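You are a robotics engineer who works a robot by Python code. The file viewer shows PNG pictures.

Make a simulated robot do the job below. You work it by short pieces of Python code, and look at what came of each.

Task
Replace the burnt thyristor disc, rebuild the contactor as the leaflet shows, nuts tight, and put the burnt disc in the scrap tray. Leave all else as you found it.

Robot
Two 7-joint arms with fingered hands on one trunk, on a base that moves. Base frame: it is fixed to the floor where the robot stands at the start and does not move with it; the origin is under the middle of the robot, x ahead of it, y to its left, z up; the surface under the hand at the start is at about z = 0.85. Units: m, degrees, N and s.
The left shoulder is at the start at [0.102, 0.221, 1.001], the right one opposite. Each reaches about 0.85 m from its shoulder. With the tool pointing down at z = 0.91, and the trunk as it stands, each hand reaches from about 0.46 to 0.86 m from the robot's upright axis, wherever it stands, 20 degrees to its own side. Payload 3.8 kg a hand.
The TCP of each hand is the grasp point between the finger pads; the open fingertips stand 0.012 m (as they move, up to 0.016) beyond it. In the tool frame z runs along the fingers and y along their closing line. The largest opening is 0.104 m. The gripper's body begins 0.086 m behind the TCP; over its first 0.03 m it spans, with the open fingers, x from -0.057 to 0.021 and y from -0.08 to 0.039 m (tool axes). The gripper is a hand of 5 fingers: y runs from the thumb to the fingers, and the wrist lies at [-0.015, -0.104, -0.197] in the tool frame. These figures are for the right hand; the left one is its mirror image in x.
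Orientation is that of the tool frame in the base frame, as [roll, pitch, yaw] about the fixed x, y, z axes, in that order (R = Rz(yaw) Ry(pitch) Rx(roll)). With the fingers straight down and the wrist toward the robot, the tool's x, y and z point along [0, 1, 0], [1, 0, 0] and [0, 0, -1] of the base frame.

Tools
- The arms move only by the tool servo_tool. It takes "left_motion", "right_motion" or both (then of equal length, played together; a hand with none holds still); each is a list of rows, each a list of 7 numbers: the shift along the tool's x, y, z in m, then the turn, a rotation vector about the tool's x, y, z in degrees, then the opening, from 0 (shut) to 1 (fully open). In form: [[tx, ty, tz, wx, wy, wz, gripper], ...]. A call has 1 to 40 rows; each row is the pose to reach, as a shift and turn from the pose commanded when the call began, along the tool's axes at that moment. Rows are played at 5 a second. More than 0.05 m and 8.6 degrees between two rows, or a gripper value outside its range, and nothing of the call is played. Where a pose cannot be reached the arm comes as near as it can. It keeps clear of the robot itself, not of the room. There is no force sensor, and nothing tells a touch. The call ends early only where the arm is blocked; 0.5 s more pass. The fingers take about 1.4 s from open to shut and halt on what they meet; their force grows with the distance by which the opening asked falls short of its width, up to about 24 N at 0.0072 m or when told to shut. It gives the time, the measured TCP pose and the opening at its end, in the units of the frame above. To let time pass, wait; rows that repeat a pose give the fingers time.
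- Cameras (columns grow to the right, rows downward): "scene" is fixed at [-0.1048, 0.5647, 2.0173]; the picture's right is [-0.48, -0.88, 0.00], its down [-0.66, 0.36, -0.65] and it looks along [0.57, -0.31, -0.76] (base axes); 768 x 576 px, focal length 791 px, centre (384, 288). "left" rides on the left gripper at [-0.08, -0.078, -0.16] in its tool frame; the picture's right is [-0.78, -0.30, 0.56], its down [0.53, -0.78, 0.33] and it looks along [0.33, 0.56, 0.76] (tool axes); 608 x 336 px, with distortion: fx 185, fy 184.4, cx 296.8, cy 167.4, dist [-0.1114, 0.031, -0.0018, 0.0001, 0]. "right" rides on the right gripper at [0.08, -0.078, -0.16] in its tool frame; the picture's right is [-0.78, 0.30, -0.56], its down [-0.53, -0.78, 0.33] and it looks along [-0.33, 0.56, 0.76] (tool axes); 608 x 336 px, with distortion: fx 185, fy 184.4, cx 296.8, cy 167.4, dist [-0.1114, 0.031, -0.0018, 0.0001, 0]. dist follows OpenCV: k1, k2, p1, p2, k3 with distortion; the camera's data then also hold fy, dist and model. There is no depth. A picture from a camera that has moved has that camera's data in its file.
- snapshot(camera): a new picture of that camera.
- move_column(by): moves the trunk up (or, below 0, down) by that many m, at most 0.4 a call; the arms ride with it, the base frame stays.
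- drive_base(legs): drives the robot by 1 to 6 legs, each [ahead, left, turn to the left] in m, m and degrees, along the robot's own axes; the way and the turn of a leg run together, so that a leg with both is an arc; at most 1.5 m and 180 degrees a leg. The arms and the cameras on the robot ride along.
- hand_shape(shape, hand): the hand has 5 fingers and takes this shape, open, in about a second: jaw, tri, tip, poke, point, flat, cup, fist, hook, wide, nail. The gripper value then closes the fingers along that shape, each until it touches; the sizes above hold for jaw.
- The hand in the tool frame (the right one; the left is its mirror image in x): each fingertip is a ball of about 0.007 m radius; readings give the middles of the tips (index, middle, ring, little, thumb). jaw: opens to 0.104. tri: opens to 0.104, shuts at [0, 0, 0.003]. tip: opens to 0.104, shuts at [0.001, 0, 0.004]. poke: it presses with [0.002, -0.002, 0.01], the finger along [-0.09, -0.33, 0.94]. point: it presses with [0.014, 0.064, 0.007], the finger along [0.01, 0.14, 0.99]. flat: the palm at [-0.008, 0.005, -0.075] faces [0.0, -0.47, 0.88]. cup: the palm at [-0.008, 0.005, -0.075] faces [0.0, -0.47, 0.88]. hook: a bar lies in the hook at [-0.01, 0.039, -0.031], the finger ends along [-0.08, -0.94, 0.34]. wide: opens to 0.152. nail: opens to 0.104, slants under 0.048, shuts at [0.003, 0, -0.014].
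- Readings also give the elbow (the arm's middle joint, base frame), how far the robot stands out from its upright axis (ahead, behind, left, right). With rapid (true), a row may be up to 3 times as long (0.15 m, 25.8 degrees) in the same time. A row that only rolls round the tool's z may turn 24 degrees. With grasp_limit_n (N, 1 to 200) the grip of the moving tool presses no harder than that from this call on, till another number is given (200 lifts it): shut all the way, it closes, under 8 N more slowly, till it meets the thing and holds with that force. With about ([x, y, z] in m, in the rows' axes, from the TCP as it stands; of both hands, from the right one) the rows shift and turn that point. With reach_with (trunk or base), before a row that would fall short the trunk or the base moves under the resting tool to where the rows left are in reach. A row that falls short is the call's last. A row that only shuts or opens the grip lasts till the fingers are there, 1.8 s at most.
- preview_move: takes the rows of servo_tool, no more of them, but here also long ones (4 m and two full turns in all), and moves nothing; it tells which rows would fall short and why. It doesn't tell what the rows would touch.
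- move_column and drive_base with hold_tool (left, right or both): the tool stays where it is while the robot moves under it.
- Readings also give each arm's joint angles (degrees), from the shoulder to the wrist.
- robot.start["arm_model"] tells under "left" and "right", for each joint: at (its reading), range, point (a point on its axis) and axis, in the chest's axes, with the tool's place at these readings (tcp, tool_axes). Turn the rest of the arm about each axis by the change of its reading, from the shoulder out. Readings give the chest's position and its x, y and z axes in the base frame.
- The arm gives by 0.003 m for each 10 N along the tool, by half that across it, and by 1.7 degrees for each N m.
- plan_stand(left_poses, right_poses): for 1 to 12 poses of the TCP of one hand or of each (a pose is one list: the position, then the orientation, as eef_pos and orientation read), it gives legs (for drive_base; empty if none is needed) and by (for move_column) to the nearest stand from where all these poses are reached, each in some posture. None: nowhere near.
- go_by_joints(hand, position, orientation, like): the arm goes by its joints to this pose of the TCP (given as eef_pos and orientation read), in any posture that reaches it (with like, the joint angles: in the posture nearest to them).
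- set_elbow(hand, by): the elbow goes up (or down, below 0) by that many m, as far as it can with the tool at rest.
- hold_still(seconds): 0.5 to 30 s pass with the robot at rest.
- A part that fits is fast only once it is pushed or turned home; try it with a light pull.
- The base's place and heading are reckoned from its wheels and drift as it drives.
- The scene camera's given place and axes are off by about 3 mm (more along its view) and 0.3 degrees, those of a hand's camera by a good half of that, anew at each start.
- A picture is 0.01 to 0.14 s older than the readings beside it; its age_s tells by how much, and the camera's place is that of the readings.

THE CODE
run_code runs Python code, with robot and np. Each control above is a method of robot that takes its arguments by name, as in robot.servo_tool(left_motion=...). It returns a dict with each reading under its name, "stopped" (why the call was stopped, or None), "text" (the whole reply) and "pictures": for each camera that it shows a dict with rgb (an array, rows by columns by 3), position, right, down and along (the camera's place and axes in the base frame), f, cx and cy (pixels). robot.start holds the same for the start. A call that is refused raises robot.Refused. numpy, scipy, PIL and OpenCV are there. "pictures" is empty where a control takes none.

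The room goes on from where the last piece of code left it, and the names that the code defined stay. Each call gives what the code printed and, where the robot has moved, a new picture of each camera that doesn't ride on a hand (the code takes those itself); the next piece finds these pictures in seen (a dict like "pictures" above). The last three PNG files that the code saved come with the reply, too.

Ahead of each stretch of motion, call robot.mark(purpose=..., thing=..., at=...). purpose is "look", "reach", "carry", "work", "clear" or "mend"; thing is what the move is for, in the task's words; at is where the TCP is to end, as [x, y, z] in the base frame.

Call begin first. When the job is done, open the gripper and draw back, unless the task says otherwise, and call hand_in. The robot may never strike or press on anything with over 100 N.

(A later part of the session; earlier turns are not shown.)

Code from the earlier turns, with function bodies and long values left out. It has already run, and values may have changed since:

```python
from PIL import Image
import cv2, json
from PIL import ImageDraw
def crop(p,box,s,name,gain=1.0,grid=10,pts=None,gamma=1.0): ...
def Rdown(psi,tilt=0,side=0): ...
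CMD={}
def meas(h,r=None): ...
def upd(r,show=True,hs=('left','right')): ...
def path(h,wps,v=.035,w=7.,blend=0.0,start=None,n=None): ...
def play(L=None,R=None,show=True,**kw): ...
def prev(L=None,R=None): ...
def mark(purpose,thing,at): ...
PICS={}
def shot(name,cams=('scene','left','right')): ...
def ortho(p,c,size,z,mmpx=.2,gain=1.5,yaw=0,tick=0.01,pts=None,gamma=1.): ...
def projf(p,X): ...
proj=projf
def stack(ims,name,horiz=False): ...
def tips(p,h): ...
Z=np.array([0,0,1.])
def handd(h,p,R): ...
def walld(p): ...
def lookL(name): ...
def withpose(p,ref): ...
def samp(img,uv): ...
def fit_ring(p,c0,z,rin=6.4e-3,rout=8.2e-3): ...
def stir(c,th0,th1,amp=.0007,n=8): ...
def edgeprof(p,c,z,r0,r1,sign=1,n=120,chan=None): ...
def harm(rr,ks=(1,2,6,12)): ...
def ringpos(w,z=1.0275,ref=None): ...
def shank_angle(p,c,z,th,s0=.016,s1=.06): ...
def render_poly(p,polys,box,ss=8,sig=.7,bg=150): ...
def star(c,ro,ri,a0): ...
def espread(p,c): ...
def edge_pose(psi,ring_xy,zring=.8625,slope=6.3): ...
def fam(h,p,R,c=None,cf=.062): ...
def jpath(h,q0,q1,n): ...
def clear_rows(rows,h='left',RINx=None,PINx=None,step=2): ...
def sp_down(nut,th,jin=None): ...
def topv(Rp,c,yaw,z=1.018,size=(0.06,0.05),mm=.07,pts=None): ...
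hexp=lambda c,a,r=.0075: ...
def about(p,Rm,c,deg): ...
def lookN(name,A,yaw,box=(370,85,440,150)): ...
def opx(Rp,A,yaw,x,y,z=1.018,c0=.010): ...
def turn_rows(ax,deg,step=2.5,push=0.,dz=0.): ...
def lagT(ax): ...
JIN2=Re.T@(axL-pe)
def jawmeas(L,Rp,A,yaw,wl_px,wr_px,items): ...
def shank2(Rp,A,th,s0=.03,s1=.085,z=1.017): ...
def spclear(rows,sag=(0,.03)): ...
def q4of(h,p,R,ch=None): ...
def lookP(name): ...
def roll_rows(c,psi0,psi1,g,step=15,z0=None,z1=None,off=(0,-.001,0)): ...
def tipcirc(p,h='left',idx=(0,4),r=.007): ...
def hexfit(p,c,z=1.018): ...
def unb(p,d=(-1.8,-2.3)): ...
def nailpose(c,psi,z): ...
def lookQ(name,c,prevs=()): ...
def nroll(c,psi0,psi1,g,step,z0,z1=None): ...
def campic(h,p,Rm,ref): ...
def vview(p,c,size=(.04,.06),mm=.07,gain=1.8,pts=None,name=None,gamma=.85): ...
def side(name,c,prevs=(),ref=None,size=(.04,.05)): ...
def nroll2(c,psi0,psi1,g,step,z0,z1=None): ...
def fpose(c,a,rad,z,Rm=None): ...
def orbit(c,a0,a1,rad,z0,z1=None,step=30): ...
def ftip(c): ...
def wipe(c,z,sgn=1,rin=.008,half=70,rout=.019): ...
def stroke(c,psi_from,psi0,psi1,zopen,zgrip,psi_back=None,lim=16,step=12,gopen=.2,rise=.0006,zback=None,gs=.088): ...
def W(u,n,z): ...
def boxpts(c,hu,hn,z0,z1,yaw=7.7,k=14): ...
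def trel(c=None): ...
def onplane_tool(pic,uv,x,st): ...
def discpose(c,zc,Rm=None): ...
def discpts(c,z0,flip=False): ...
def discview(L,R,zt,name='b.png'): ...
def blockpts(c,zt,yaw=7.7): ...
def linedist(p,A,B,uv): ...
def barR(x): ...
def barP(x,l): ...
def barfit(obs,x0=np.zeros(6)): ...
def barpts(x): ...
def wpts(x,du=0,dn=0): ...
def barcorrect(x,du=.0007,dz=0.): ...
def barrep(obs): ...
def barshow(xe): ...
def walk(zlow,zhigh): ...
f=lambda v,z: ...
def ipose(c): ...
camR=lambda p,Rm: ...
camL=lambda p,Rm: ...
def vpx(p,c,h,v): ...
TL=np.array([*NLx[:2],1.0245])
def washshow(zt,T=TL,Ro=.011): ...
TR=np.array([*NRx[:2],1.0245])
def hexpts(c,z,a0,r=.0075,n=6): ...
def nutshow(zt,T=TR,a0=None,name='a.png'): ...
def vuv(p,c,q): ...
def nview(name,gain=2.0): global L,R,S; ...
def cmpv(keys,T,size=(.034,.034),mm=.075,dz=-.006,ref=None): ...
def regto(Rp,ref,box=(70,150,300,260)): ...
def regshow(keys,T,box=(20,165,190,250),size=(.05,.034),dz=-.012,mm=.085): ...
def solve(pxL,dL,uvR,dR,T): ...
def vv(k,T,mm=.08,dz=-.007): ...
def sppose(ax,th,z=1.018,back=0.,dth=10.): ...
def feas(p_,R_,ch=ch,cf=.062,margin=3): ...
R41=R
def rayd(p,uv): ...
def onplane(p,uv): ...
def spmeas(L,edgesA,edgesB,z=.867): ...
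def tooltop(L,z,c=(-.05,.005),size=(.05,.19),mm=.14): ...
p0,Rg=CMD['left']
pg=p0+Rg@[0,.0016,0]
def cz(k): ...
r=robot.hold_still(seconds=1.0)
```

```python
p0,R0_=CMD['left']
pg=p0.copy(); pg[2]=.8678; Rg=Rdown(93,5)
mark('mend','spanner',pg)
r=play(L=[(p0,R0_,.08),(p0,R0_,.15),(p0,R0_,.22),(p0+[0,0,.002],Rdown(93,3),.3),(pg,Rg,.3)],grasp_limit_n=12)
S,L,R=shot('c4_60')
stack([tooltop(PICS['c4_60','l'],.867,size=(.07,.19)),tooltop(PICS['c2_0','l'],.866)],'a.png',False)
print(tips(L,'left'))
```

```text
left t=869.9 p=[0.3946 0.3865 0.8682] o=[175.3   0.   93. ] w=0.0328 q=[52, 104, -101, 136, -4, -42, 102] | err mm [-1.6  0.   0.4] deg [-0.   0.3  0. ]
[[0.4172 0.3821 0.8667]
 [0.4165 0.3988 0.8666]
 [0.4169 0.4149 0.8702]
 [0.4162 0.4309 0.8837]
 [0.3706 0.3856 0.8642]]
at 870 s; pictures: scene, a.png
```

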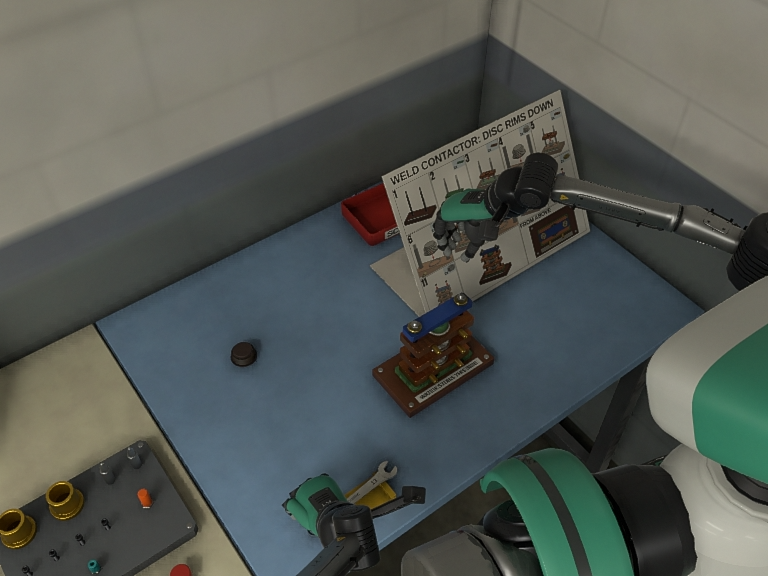

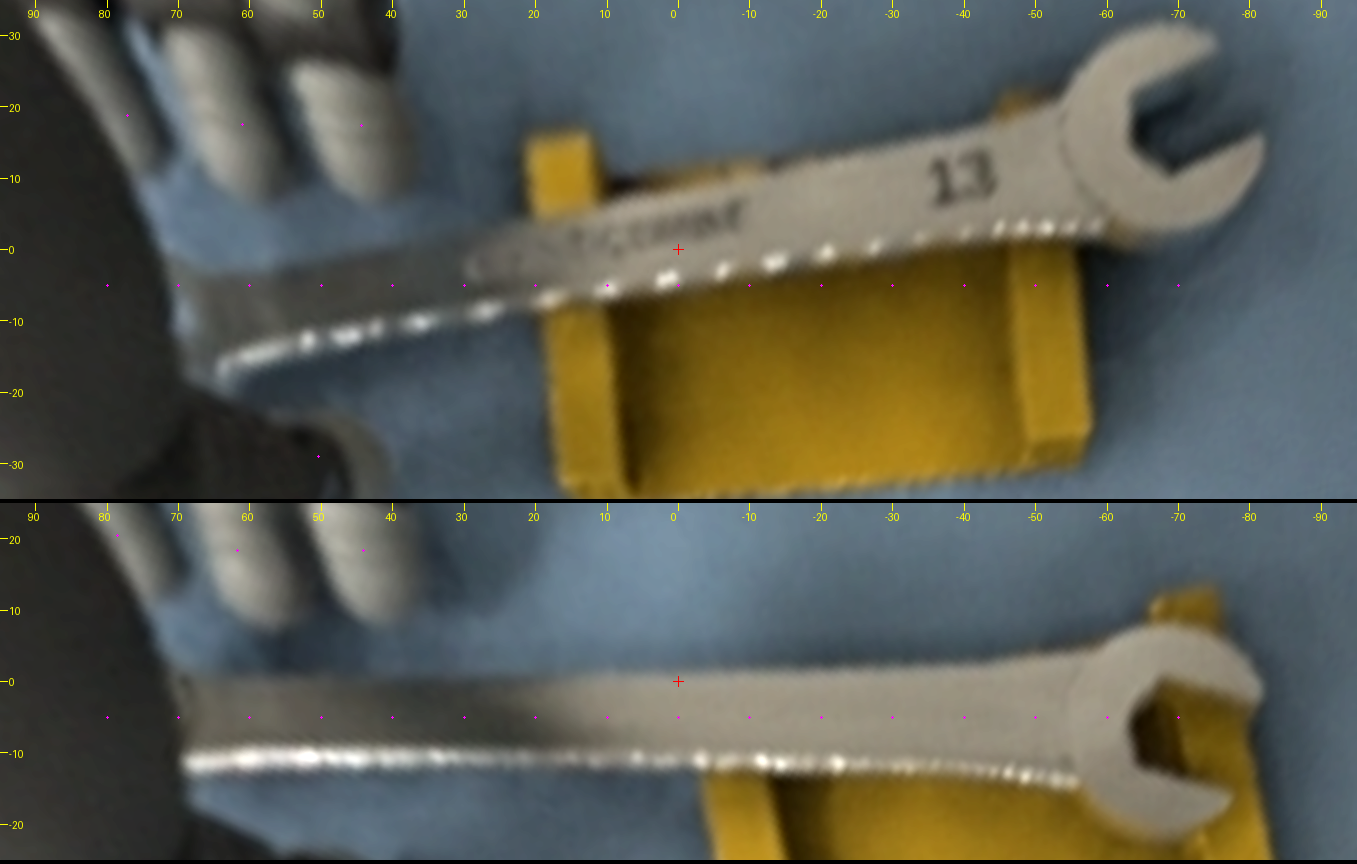

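```python
p0,Rg=CMD['left']; pg=p0+Rdown(93)@[-.003,-.002,0]; pg[2]=.8675
mark('reach','spanner',pg)
r=play(L=[(pg,Rg,.25),(pg,Rg,0.)],grasp_limit_n=200); print(r['left_fingertips'])
shot('c4_61',('left',))
r=robot.hold_still(seconds=1.0); upd(r,True,('left',)); print(r['left_fingertips'])
S,L,R=shot('c4_62')
stack([cz(k) for k in ('c4_61','c4_62','c2_1')],'a.png',True)
stack([crop(PICS[k,'l'],(260,95,430,240),4,None,gain=1.5) for k in ('c4_61','c4_62')],'b.png',True)
```

```text
left t=871.5 p=[0.3926 0.3843 0.8679] o=[175.3   0.   93. ] w=0.0073 q=[52, 104, -101, 136, -4, -42, 102] | err mm [-1.8  0.9  0.4] deg [-0.   0.3  0. ]
[[-0.0066, 0.0102, 0.0042], [0.0109, 0.0066, 0.005], [0.0283, 0.0073, -0.0005], [0.0423, 0.0064, -0.0121], [-0.0004, -0.0173, 0.0024]]
left t=872.5 p=[0.3926 0.3845 0.8675] o=[175.3   0.   93. ] w=0.0063 q=[52, 104, -101, 136, -4, -42, 102] | err mm [-1.8  1.1  0. ] deg [-0.   0.3  0. ]
[[-0.0076, 0.0104, 0.0044], [0.0106, 0.0063, 0.0038], [0.0266, 0.0056, 0.0], [0.0423, 0.0064, -0.0121], [-0.0015, -0.0133, 0.0029]]
at 872 s; pictures: scene, a.png, b.png
```

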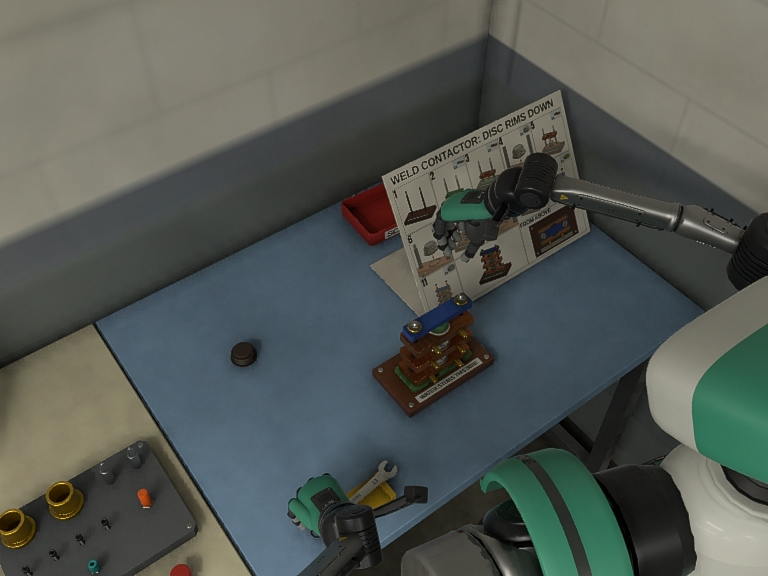

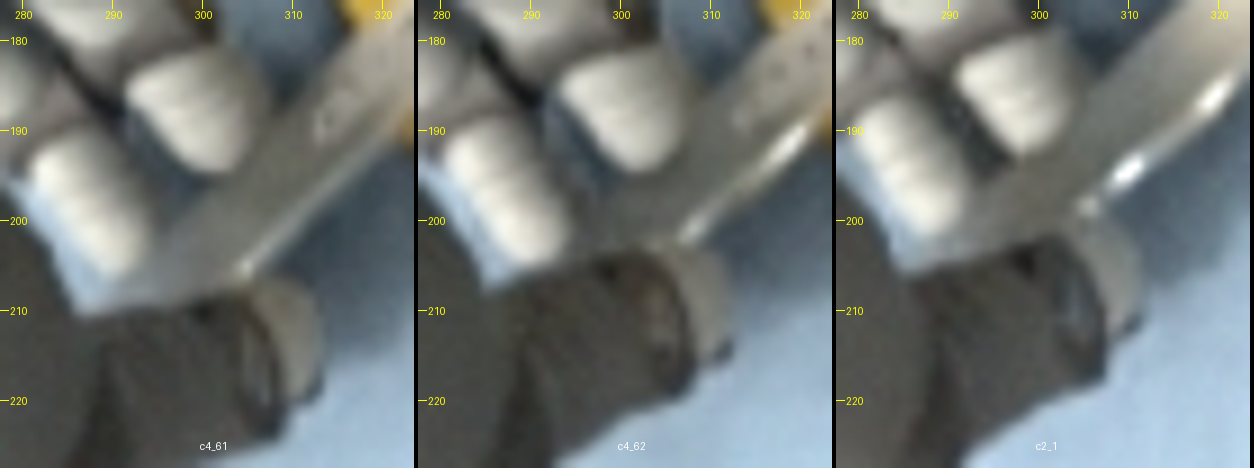

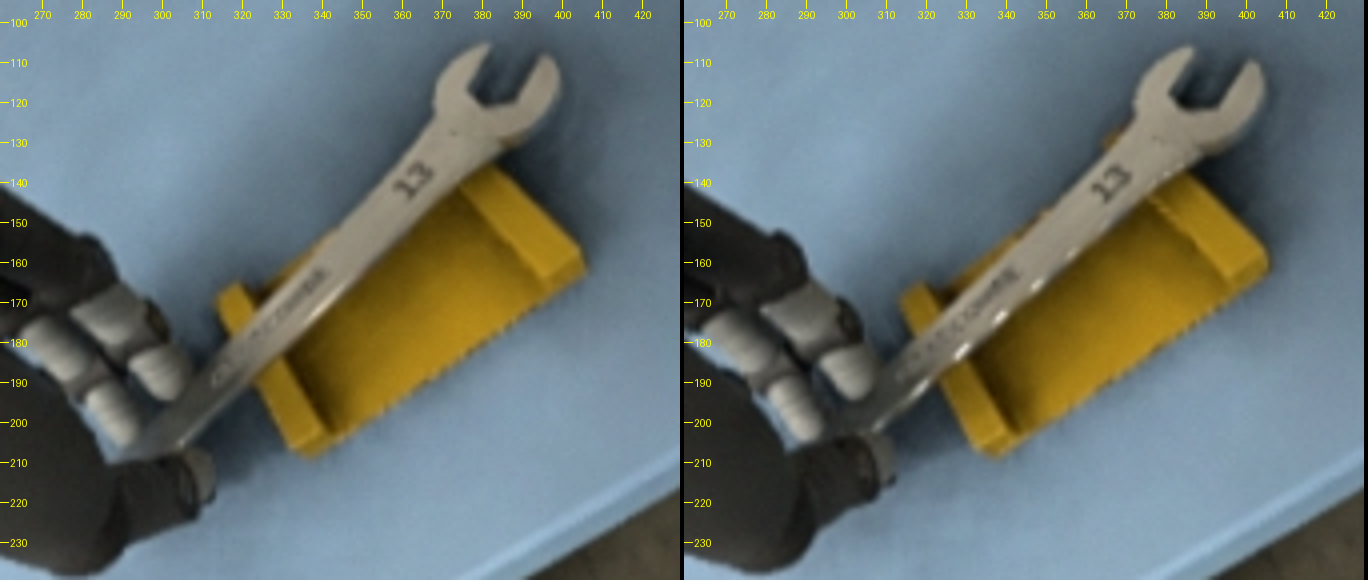

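```python
r=robot.hold_still(seconds=1.0); upd(r,True,('left',)); print(r['left_fingertips'])
S,L,R=shot('c4_63')
stack([cz(k) for k in ('c4_62','c4_63','c2_1')],'a.png',True)
stack([tooltop(PICS['c4_63','l'],.867,size=(.07,.19),c=(-.05,.012))],'b.png',False)
```

```text
left t=873.5 p=[0.3926 0.3844 0.8676] o=[175.3   0.   93. ] w=0.0063 q=[52, 104, -101, 136, -4, -43, 102] | err mm [-1.8  1.   0.1] deg [-0.   0.3  0. ]
[[-0.0076, 0.0104, 0.0044], [0.0106, 0.0063, 0.0038], [0.0266, 0.0056, 0.0], [0.0423, 0.0064, -0.0121], [-0.0015, -0.0133, 0.0029]]
at 873 s; pictures: scene, a.png, b.png
```

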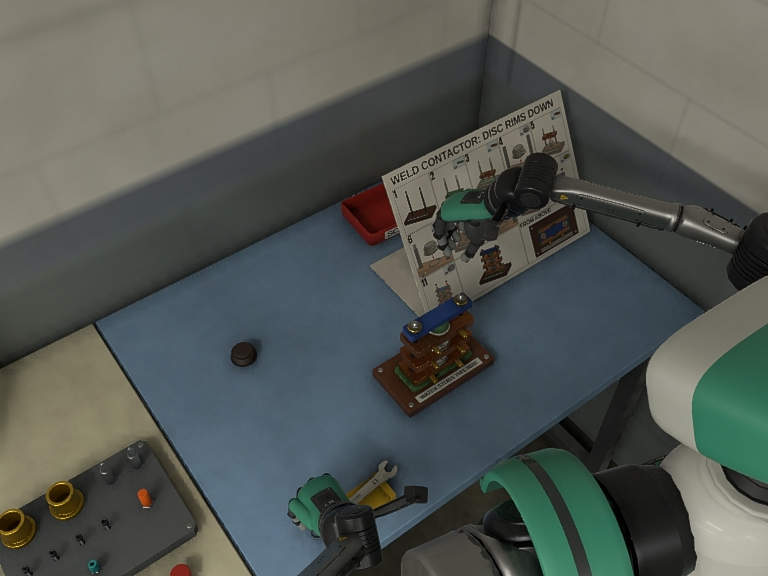

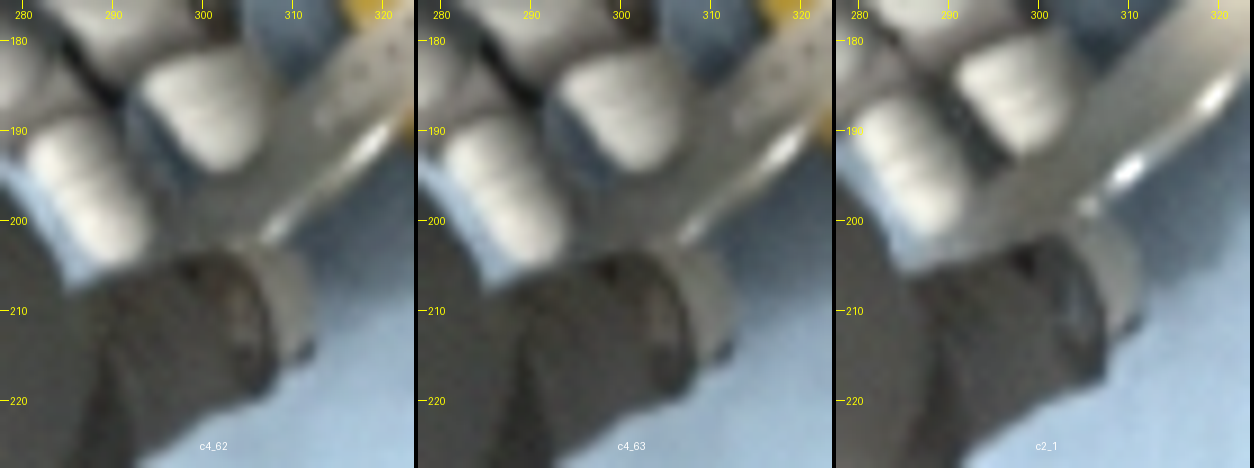

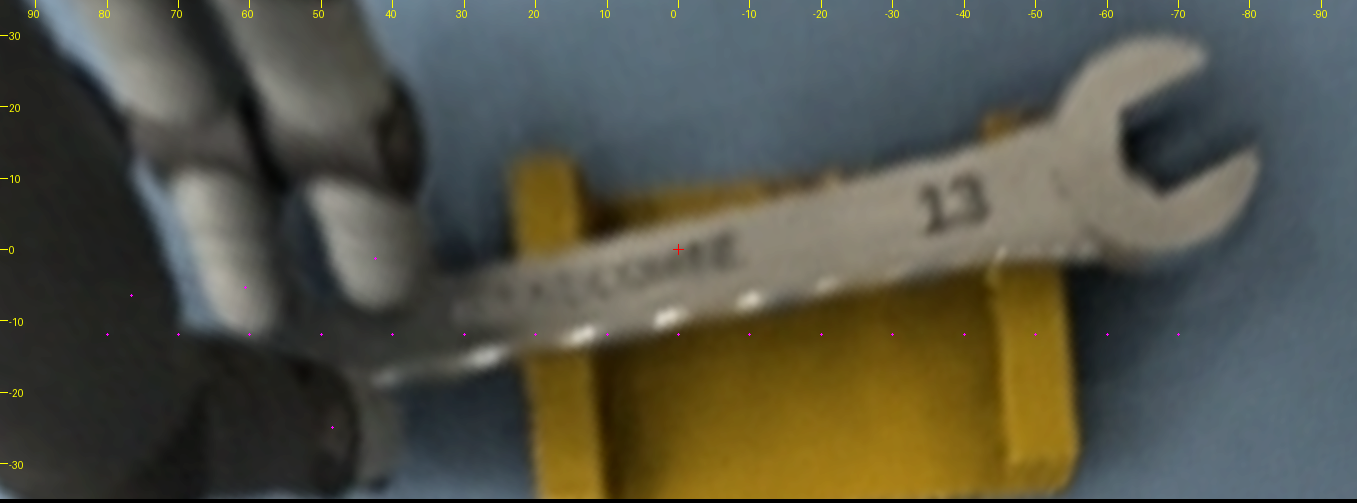

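```python
JH=np.array([-.1199,.027,0]); DPH=29.
def spp(ax,psi,z,back=0.,lat=0.):
    ph=np.radians(psi+DPH); e1=np.array([np.cos(ph),np.sin(ph),0]); e2=np.cross(Z,e1)
    return np.array([ax[0],ax[1],z])+back*e1+lat*e2-Rdown(psi)@JH,Rdown(psi,5)
pr,Rr=CMD['right']
for dp,ps,ti,sd in [((0.618,-.12,.965),95.7,5,38),((0.618,-.11,.97),95.7,5,42),((0.612,-.12,.97),95.7,5,38),((0.612,-.13,.975),95.7,5,36)]:
    p_=np.array(dp); R_=Rdown(ps,ti,sd); cp=campic('right',p_,R_,R41)
    rows=path('right',[((.622,-.10,1.05),Rdown(104,2,16),.15),(p_,R_,.15)],v=.03,w=6,blend=.8)
    print(dp,sd,proj(cp,TL).round(0),proj(cp,TR).round(0),cp['position'],'handd %.3f'%min(handd('right',a,b) for a,b,c in rows),len(rows),prev(R=rows)[:50].replace('\n',' '))
for ax in (TL,TR):
    a,b=spp(ax,156,1.018,.015); print(a,camL(a,b),q4of('left',a,b),len(feas(a,b)))
p0,R0_=CMD['left']; ph,Rh=spp(TL,156,1.05,.018)
rowsL=path('left',[(p0+[.012,0,.03],None,0.,.02),((.455,.34,.96),Rdown(112,5),0.),((.455,.235,1.055),Rdown(142,5),0.),(ph,Rh,0.,.025)],v=.04,w=7.5,blend=.7)
print(len(rowsL),[round(q4of('left',a,b)) for a,b,c in rowsL]); JIN2_old=JIN2; JIN2=JH+[0,0,.003]; spclear(rowsL); clear_rows(rowsL); print(prev(L=rowsL)[:300])
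```

```text
(0.618, -0.12, 0.965) 38 [[ 41. 132.]] [[109. 148.]] [ 0.5301 -0.165   1.1321] handd 0.056 10 right hand would fall short: row 10 (row 10: joint
(0.618, -0.11, 0.97) 42 [[ 70. 149.]] [[125. 161.]] [ 0.5316 -0.167   1.1342] handd 0.056 10 right hand would fall short: row 9, 10 (row 9: joi
(0.612, -0.12, 0.97) 38 [[ 54. 133.]] [[119. 148.]] [ 0.5241 -0.165   1.1371] handd 0.056 10 every row is in reach right fingertips at the last
(0.612, -0.13, 0.975) 36 [[ 44. 128.]] [[113. 145.]] [ 0.5234 -0.169   1.1433] handd 0.056 9 every row is in reach right fingertips at the last
[0.4209 0.1689 1.018 ] [0.4567 0.0526 1.1706] 122.86716582503122 11
[0.4339 0.0735 1.018 ] [ 0.4697 -0.0428  1.1706] 104.89599319414644 14
13 [137, 138, 140, 141, 141, 141, 140, 137, 134, 131, 128, 126, 124]
11 29 50 70 63 47 33 21 13 5 -6 -11 -8
14 53 99 134 108 96 97
every row is in reach
left fingertips at the last pose, as now bent (base frame): [[0.428, 0.175, 1.047], [0.41, 0.18, 1.048], [0.394, 0.185, 1.051], [0.379, 0.191, 1.063], [0.413, 0.157, 1.046]]
at 873 s; pictures: scene
```

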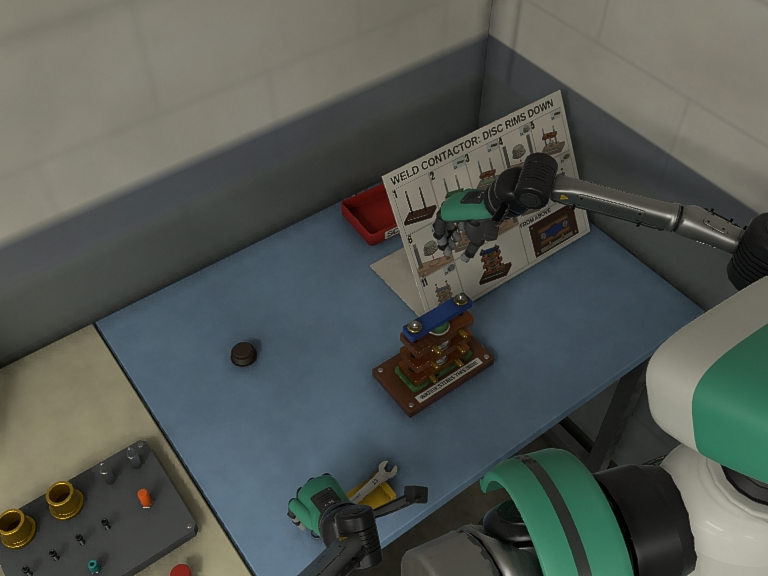

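```python
pv9=np.array([.612,-.12,.97]); RV4=Rdown(95.7,5,38)
rowsR=path('right',[((.622,-.10,1.05),Rdown(104,2,16),.15),(pv9,RV4,.15)],v=.03,w=6,blend=.8)
ph,Rh=spp(TL,156,1.05,.018); pw,Rw_=spp(TL,148,1.066,.032,-.02)
rowsL=path('left',[(p0+[.012,0,.03],None,0.,.02),((.465,.34,.96),Rdown(110,5),0.),((.45,.26,1.05),Rdown(132,5),0.),(pw,Rw_,0.),(ph,Rh,0.,.02)],v=.04,w=7.5,blend=.7)
print(len(rowsL),[round(q4of('left',a,b)) for a,b,c in rowsL]); spclear(rowsL,(0,.02)); clear_rows(rowsL)
t=prev(L=rowsL,R=rowsR); print(t[:100]); assert t.lower().startswith('every')
mark('carry','spanner',ph)
r=play(L=rowsL,R=rowsR,grasp_limit_n=200); print(r['left_fingertips'])
S,L,R=shot('c4_64'); RREF=R
stack([crop(L,(280,90,450,230),5,None,gain=1.5),vview(R,TL+[-.02,0,.005],size=(.07,.08),mm=.1)],'a.png',True)
```

```text
13 [137, 138, 140, 140, 140, 141, 141, 139, 138, 135, 131, 126, 124]
11 29 51 72 57 40 27 22 19 20 13 0 -5
14 55 106 132 120 114 97
every row is in reach
left fingertips at the last pose, as now bent (base frame): [[0.428, 0.175, 1.
left t=876.8 p=[0.4161 0.1677 1.0507] o=[174.9   0.2 156. ] w=0.0000 q=[114, 34, -113, 124, 87, -112, 163] | err mm [-1.9 -0.9  0.7] deg [ 0.  -0.2  0. ]
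right t=876.8 p=[ 0.6113 -0.1199  0.9702] o=[173.3 -37.5  99.6] w=0.0161 q=[56, 34, -56, 71, -90, 43, -172] | err mm [-0.7  0.1  0.2] deg [-0.3 -0.3 -0.2]
[[-0.0085, 0.0061, 0.0037], [0.0119, 0.0008, 0.0033], [0.0271, 0.004, 0.0], [0.0425, 0.0047, -0.0133], [0.0002, 0.0037, 0.0007]]
at 877 s; pictures: scene, a.png
```

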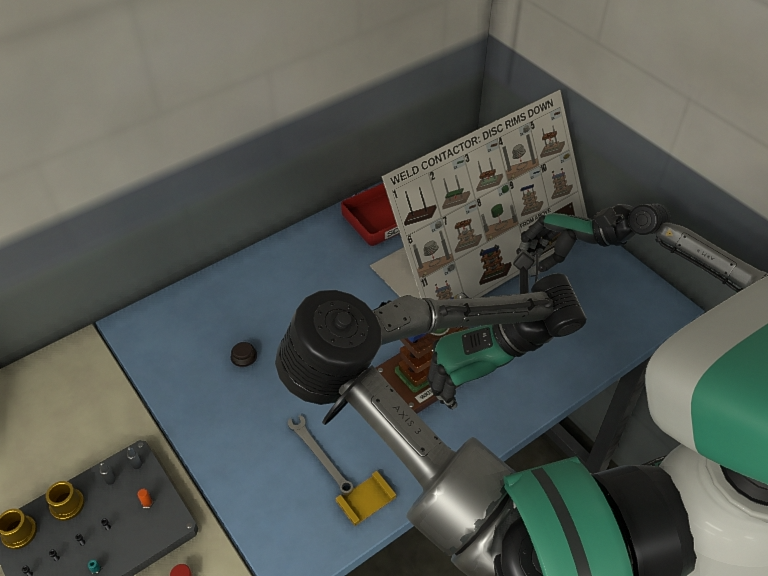

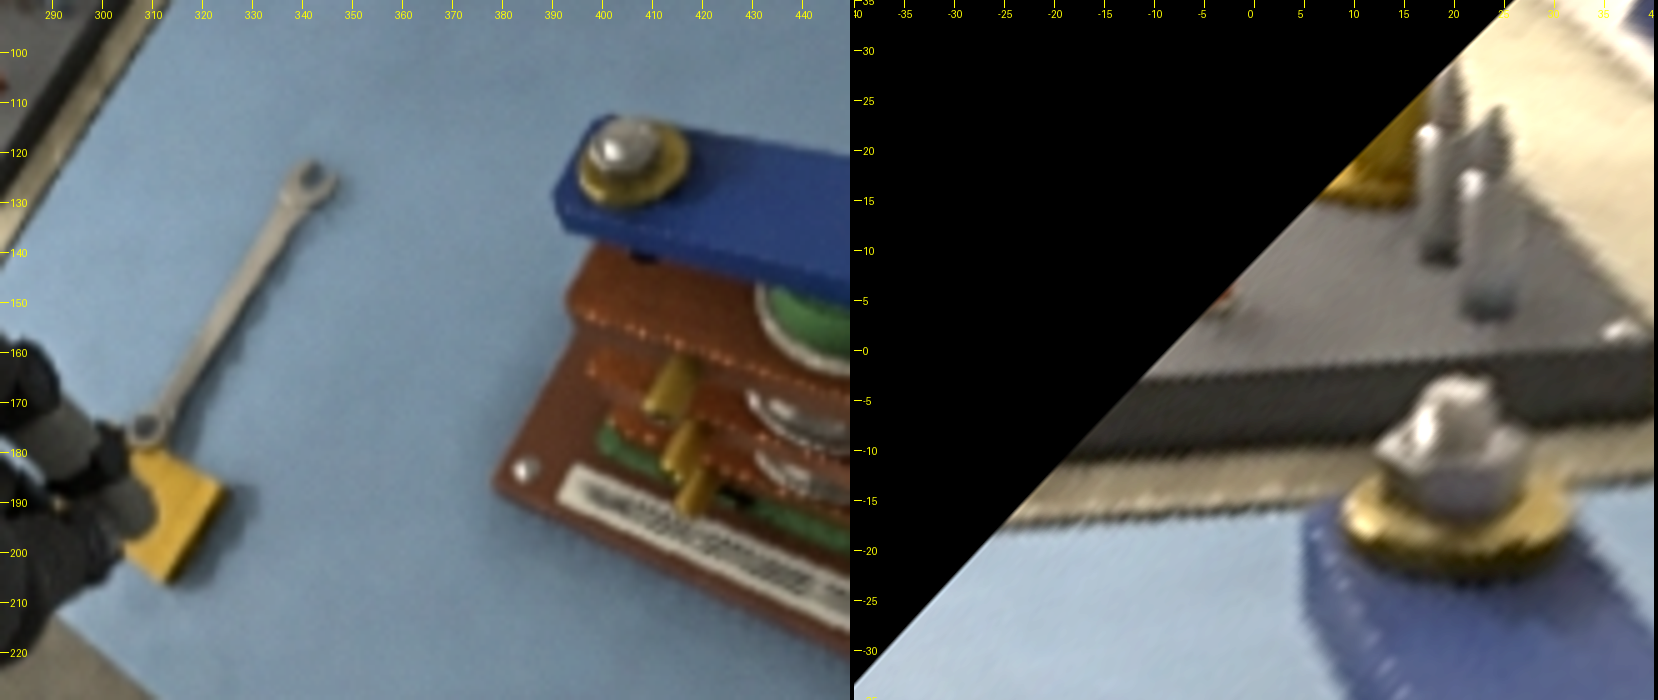

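```python
Su=unb(S,(-.5,-.9))
stack([ortho(Su,(.49,.34),(.26,.16),.856,mmpx=.25),ortho(unb(L),(.49,.34),(.26,.16),.856,mmpx=.25)],'a.png',True)
crop(S,(270,400,420,540),7,'b.png',gain=1.5)
```

```text
at 877 s; pictures: a.png, b.png
```

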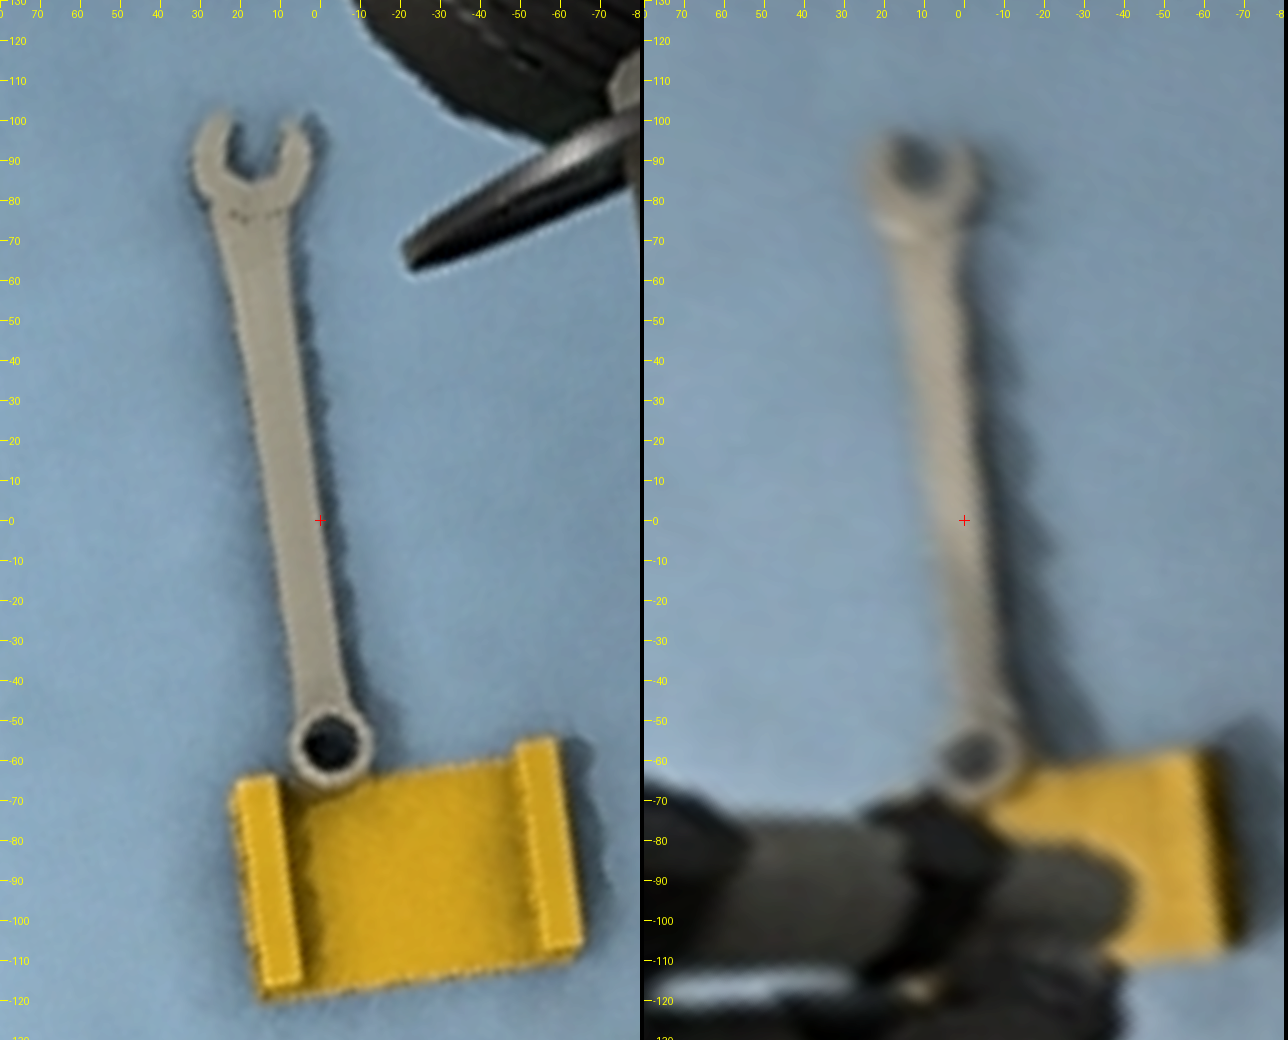

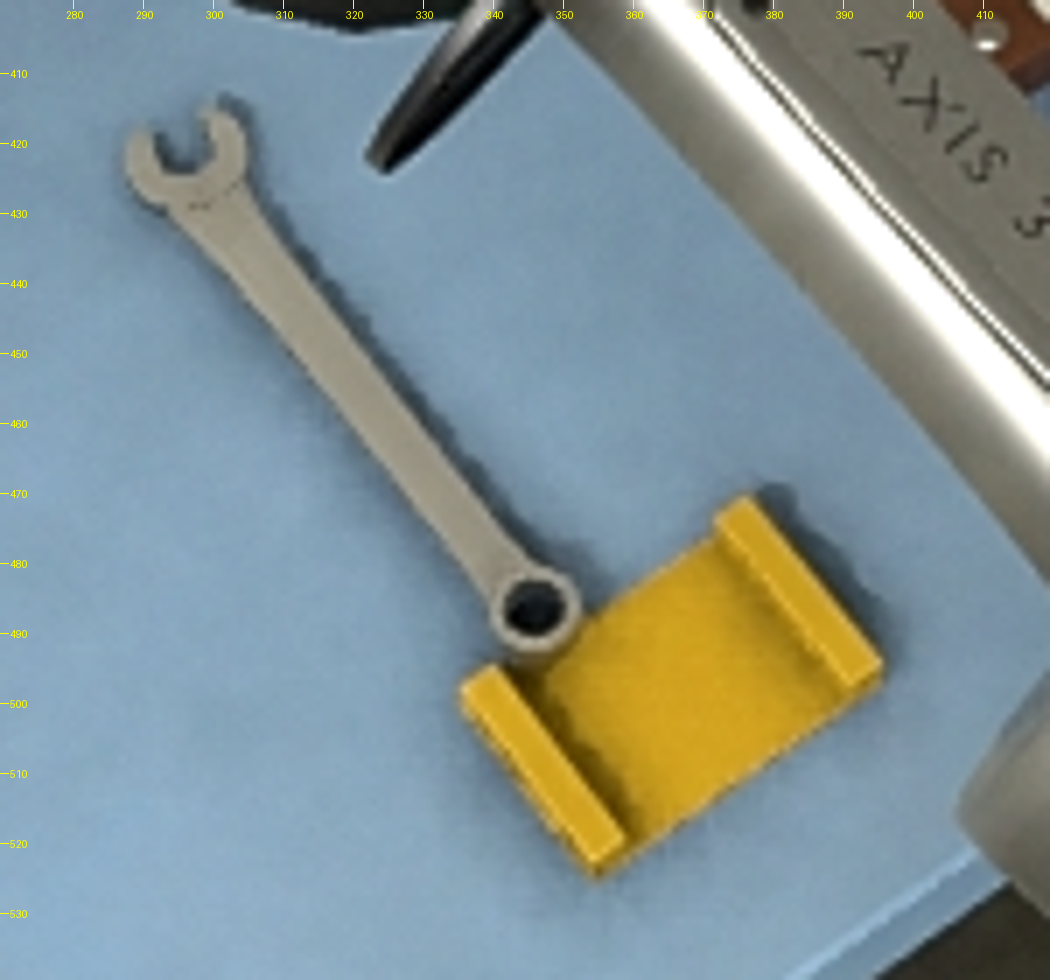

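```python
def rect(p,c,size=(.024,.024),mm=.04):
    c=np.array(c,float); a=c-p['position']; a/=np.linalg.norm(a); r_=np.cross(a,Z); r_/=np.linalg.norm(r_); u_=np.cross(r_,a)
    H=int(size[0]*1e3/mm);W_=int(size[1]*1e3/mm); jj,ii=np.meshgrid(np.arange(W_),np.arange(H))
    X=c+((jj-W_/2)*mm/1e3).reshape(-1,1)*r_+((H/2-ii)*mm/1e3).reshape(-1,1)*u_
    uv=projf(p,X).reshape(H,W_,2).astype(np.float32)
    return cv2.remap(p['rgb'].astype(np.float32),uv[...,0],uv[...,1],cv2.INTER_LANCZOS4),np.degrees(np.arcsin(-a[2])),np.degrees(np.arctan2(-a[1],-a[0]))%360
def avg(keys,T,dz=-.006,size=(.026,.026),mm=.04):
    ims=[]; ref=PICS[keys[0],'r']; g0=None
    for k in keys:
        im,e,az=rect(withpose(PICS[k,'r'],ref),T+[0,0,dz],size,mm); g=im.mean(2)
        if g0 is None: g0=g; ims.append(im); continue
        m=np.zeros(g.shape,np.uint8); H=g.shape[0]; m[int(H*.15):int(H*.8),int(H*.2):int(H*.8)]=255
        Wm=np.eye(2,3,dtype=np.float32)
        try: cc,Wm=cv2.findTransformECC(g0,g,Wm,cv2.MOTION_TRANSLATION,(3,200,1e-6),m,5)
        except Exception: continue
        if cc>.85: ims.append(cv2.warpAffine(im,Wm,g.shape[::-1],flags=cv2.INTER_CUBIC+cv2.WARP_INVERSE_MAP,borderMode=cv2.BORDER_REPLICATE))
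    print(keys[0],len(ims),'elev %.1f az %.1f'%(e,az)); return np.mean(ims,0),e,az
def show(A,gain=2.0,mm=.04):
    im=Image.fromarray((255*np.clip(A/255*gain,0,1)**.9).astype(np.uint8)); d=ImageDraw.Draw(im); H=A.shape[0]
    for i in range(-12,13):
        y=H/2-i/mm; d.line([0,y,8 if i%2 else 14,y],fill='yellow'); d.line([H-10,y,H,y],fill='yellow')
        if i%2==0: d.text((16,y-5),str(i),fill='yellow')
    return im
A_old=avg(['c2_%d'%i for i in range(34,58)],TR); A_new=avg(['c4_%d'%i for i in range(24,39)],TR)
stack([show(A_old[0]),show(A_new[0])],'a.png',True)
B_old=avg(['c2_58'],TR); B_old2=avg(['c2_59'],TR); B_new=avg(['c4_18'],TR); B_new2=avg(['c4_40'],TR)
stack([show(x_[0]).resize((440,440),Image.LANCZOS) for x_ in (B_old,B_old2,B_new,B_new2)],'b.png',True)
```

```text
c2_34 24 elev 39.3 az 245.4
c4_24 15 elev 40.2 az 243.8
c2_58 1 elev 26.0 az 258.3
c2_59 1 elev 25.6 az 258.3
c4_18 1 elev 27.4 az 257.5
c4_40 1 elev 27.4 az 257.5
at 877 s; pictures: a.png, b.png
```

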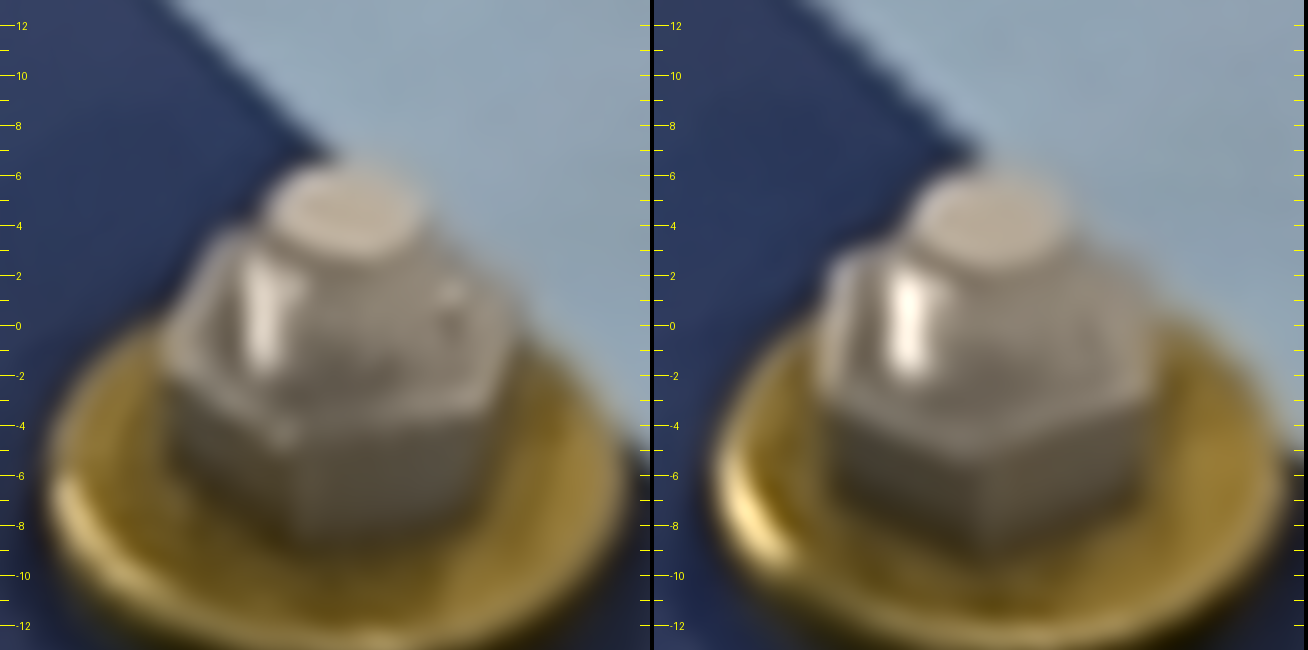

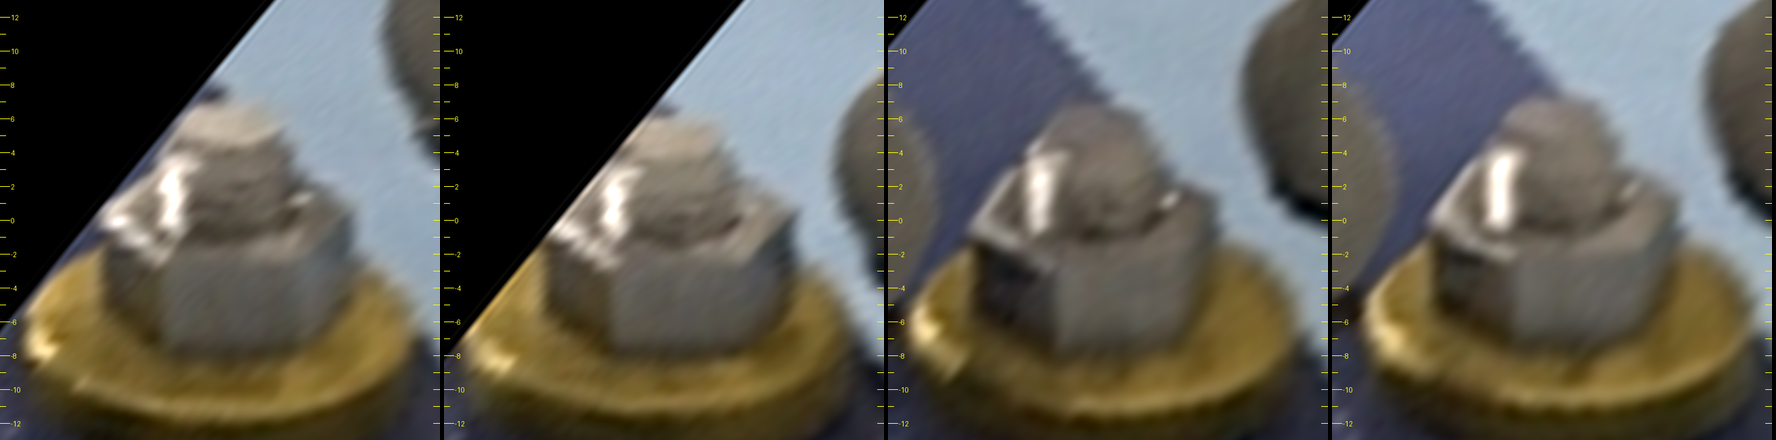

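```python
seen_=[]
for k,q in PICS.items():
    if k[1]=='l' and q['state']['time_s']<104.5:
        s=q['state']; print(k[0],round(s['time_s'],1),np.round(s['left_eef_pos'],3),np.round(s['left_orientation'],0),s['left_shape'],s['left_gripper_width'],np.round(np.array(s['left_fingertips'])[[0,4]]*1e3).tolist(),np.round(s['left_joint angles']).astype(int).tolist())
```

```text
start 0.0 [0.362 0.365 1.116] [180.   0.  90.] jaw 0.1037 [[-6.0, 58.0, 3.0], [-0.0, -60.0, 2.0]] [38, 95, 42, 116, 106, -110, 31]
up 2.1 [0.361 0.363 1.234] [180.   0.  90.] jaw 0.1037 [[-6.0, 58.0, 3.0], [-0.0, -60.0, 2.0]] [37, 101, 22, 114, 106, -97, 28]
far 4.6 [0.634 0.299 1.236] [-180.    0.   70.] jaw 0.1037 [[-6.0, 58.0, 3.0], [-0.0, -60.0, 2.0]] [36, 102, 22, 114, 106, -97, 28]
sp_hover 7.5 [0.898 0.224 0.933] [-180.   -0.   90.] jaw 0.0424 [[-6.0, 28.0, 3.0], [0.0, -24.0, 2.0]] [-41, 136, 25, 85, 90, -38, 59]
sp_low 10.3 [0.912 0.171 0.874] [180.   0.  92.] nail 0.0318 [[-2.0, 22.0, -14.0], [-1.0, -24.0, -15.0]] [-56, 142, 34, 77, 82, -38, 69]
sp_down 13.4 [0.912 0.174 0.842] [180.   0.  92.] nail 0.0242 [[-2.0, 18.0, -14.0], [-2.0, -19.0, -15.0]] [-60, 143, 34, 75, 79, -34, 72]
sp_shut 14.1 [0.912 0.173 0.843] [180.   0.  92.] nail 0.0145 [[-2.0, 12.0, -14.0], [-2.0, -14.0, -16.0]] [-60, 143, 34, 75, 79, -34, 72]
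sp_lift 15.2 [0.913 0.174 0.866] [-180.    0.   92.] nail 0.0061 [[-4.0, 5.0, -16.0], [-4.0, -9.0, -17.0]] [-57, 142, 34, 76, 81, -37, 70]
sp_lift2 16.1 [0.912 0.177 0.883] [-180.    0.   92.] nail 0.0 [[-3.0, 4.0, -14.0], [-3.0, -7.0, -15.0]] [-55, 141, 35, 78, 83, -38, 68]
sp_down2 18.2 [0.92  0.172 0.843] [180.   0.  86.] nail 0.0236 [[-3.0, 18.0, -15.0], [-2.0, -20.0, -15.0]] [-62, 142, 36, 72, 83, -32, 63]
sp_shut2 19.5 [0.918 0.173 0.844] [-180.    0.   87.] nail 0.0113 [[-4.0, 11.0, -14.0], [-3.0, -14.0, -16.0]] [-61, 142, 35, 73, 83, -32, 63]
sp_lift3 20.8 [0.919 0.174 0.866] [-180.    0.   87.] nail 0.0068 [[-5.0, 9.0, -15.0], [-2.0, -13.0, -15.0]] [-59, 141, 36, 74, 85, -34, 61]
sp_mid 23.7 [0.72  0.3   0.886] [-180.    0.   92.] nail 0.0068 [[-5.0, 9.0, -15.0], [-2.0, -13.0, -15.0]] [-19, 71, 24, 128, 45, -73, 53]
work0 26.6 [0.502 0.473 0.886] [-180.    0.  110.] nail 0.0074 [[-2.0, 10.0, -14.0], [-2.0, -13.0, -15.0]] [-10, 83, 11, 125, 48, -67, 61]
rest_hover 32.1 [0.4   0.336 0.871] [180.   7.  98.] nail 0.0073 [[-2.0, 10.0, -14.0], [-2.0, -13.0, -15.0]] [-56, 113, 16, 135, 12, -48, 115]
rest_down 33.4 [0.403 0.338 0.856] [180.   7.  98.] nail 0.0078 [[-2.0, 12.0, -13.0], [-3.0, -14.0, -16.0]] [-58, 119, 14, 133, 9, -46, 123]
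rest_free 36.3 [0.406 0.305 0.894] [-180.    0.   98.] nail 0.0319 [[-1.0, 23.0, -14.0], [-2.0, -23.0, -16.0]] [-55, 130, 22, 138, 25, -58, 120]
rest_grasp 40.1 [0.408 0.305 0.866] [-180.    0.   95.] jaw 0.0299 [[-6.0, 22.0, 3.0], [-0.0, -22.0, 3.0]] [-62, 131, 23, 134, 19, -56, 122]
rest_shut 41.4 [0.409 0.305 0.865] [-180.    0.   95.] jaw 0.0134 [[-6.0, 13.0, 3.0], [0.0, -9.0, 0.0]] [-62, 131, 23, 134, 19, -56, 122]
rest_lift 43.1 [0.433 0.294 0.917] [-180.    0.   95.] jaw 0.0038 [[-7.0, 10.0, 2.0], [-1.0, -4.0, 1.0]] [-54, 133, 25, 134, 31, -53, 116]
rest_edge 45.2 [0.401 0.308 0.875] [-159.   -6.   81.] jaw 0.0035 [[-6.0, 6.0, 2.0], [0.0, -7.0, 2.0]] [-58, 137, 27, 123, 62, -44, 78]
rest_free2 48.7 [0.407 0.307 0.892] [175.   0.  97.] jaw 0.0303 [[-6.0, 21.0, 3.0], [0.0, -22.0, 3.0]] [-60, 129, 22, 138, 15, -62, 124]
rest_shut2 51.2 [0.399 0.307 0.867] [176.   0.  89.] jaw 0.012 [[-6.0, 11.0, 5.0], [-0.0, -16.0, 3.0]] [-63, 128, 19, 136, 7, -56, 122]
rest_lift2 52.7 [0.414 0.301 0.906] [176.   0.  89.] jaw 0.0077 [[-5.0, 7.0, 3.0], [-0.0, -9.0, 1.0]] [-52, 129, 18, 139, 16, -54, 118]
reseat 54.9 [0.41  0.301 0.875] [-180.   -8.   89.] jaw 0.0106 [[-6.0, 12.0, 4.0], [0.0, -13.0, 3.0]] [-61, 138, 24, 134, 24, -59, 115]
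reseat_shut 56.7 [0.409 0.305 0.879] [-180.   -8.   89.] jaw 0.0002 [[-9.0, 8.0, 3.0], [-2.0, -6.0, 3.0]] [-60, 137, 23, 134, 24, -59, 115]
reseat_lift 58.2 [0.431 0.304 0.923] [-180.   -8.   89.] jaw 0.0002 [[-8.0, 8.0, 4.0], [-2.0, -6.0, 2.0]] [-50, 136, 24, 136, 34, -56, 108]
view0 60.9 [0.47  0.379 0.985] [-180.   -4.   92.] jaw 0.0002 [[-5.0, 8.0, 4.0], [-0.0, -6.0, 2.0]] [-27, 127, 8, 130, 49, -40, 88]
turned 62.5 [0.506 0.264 0.986] [-180.   -4.   80.] jaw 0.0002 [[-4.0, 8.0, 4.0], [-0.0, -6.0, 2.0]] [-26, 126, 7, 131, 48, -40, 88]
palmup 69.5 [0.437 0.223 1.126] [-102.    3.  -45.] jaw 0.0002 [[-5.0, 6.0, 4.0], [-0.0, -7.0, 2.0]] [135, 34, -125, 131, 88, -96, -38]
hoverL 72.0 [0.453 0.208 1.046] [-98.   0. -57.] jaw 0.0002 [[-5.0, 6.0, 4.0], [1.0, -7.0, 2.0]] [126, 27, -134, 134, 68, -88, -31]
ringL1 74.1 [0.462 0.224 1.023] [-98.   0. -65.] jaw 0.0002 [[-5.0, 6.0, 4.0], [1.0, -7.0, 2.0]] [115, 42, -131, 138, 49, -92, -42]
ringL2 75.7 [0.461 0.224 1.016] [-98.   0. -65.] jaw 0.0002 [[-5.0, 6.0, 4.0], [1.0, -7.0, 2.0]] [114, 41, -132, 138, 48, -92, -42]
ringL3 83.5 [0.445 0.196 1.013] [-98.   0. -50.] jaw 0.0002 [[-5.0, 6.0, 4.0], [1.0, -7.0, 2.0]] [106, 29, -122, 127, 62, -102, -29]
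ringL4 84.9 [0.44  0.187 1.023] [-98.   0. -48.] jaw 0.0002 [[-4.0, 8.0, 5.0], [1.0, -6.0, 1.0]] [106, 28, -120, 126, 65, -104, -28]
ringL5 86.9 [0.441 0.186 1.022] [-98.   0. -45.] jaw 0.0002 [[-5.0, 8.0, 4.0], [1.0, -6.0, 1.0]] [106, 27, -119, 124, 67, -105, -26]
ringL6 87.8 [0.44  0.189 1.016] [-98.   0. -45.] jaw 0.0002 [[-5.0, 8.0, 4.0], [1.0, -6.0, 1.0]] [105, 27, -120, 124, 66, -105, -26]
ringL7 90.2 [0.443 0.189 1.017] [-98.   0. -46.] jaw 0.0002 [[-5.0, 8.0, 4.0], [1.0, -6.0, 1.0]] [105, 28, -120, 124, 65, -104, -27]
back_rest 94.8 [0.427 0.313 0.917] [172. -20.  95.] jaw 0.0002 [[-7.0, 5.0, 3.0], [-2.0, -8.0, 3.0]] [92, 78, -126, 142, 12, -87, 89]
edge_down 96.9 [0.415 0.318 0.877] [174. -22.  98.] jaw 0.0003 [[-7.0, 5.0, 3.0], [-1.0, -8.0, 3.0]] [82, 73, -123, 137, 12, -89, 95]
edge_free 101.7 [0.407 0.406 0.902] [-180.   10.   95.] jaw 0.0368 [[-7.0, 26.0, 4.0], [-1.0, -27.0, 2.0]] [80, 117, -113, 134, 37, -29, 64]
ring_grasp 103.6 [0.419 0.413 0.866] [180.   0.  87.] jaw 0.0344 [[-6.0, 23.0, 4.0], [0.0, -26.0, 3.0]] [80, 108, -117, 129, 25, -33, 66]
c2_0 103.6 [0.419 0.413 0.866] [180.   0.  87.] jaw 0.0344 [[-6.0, 23.0, 4.0], [0.0, -26.0, 3.0]] [80, 108, -117, 129, 25, -33, 66]
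at 877 s; pictures: none, as the robot has not moved
```

```python
def cc_(k,box=(230,120,400,260),s=3):
    im=crop(PICS[k,'l'],box,s,None,gain=1.6); ImageDraw.Draw(im).text((200,400),k,fill='white'); return im
stack([cc_(k) for k in ('sp_shut','sp_lift','sp_shut2')],'a.png',True)
stack([cc_(k) for k in ('sp_lift3','sp_mid','work0')],'b.png',True)
stack([cc_(k) for k in ('rest_hover','rest_down','palmup')],'c.png',True)
```

```text
at 877 s; pictures: a.png, b.png, c.png
```

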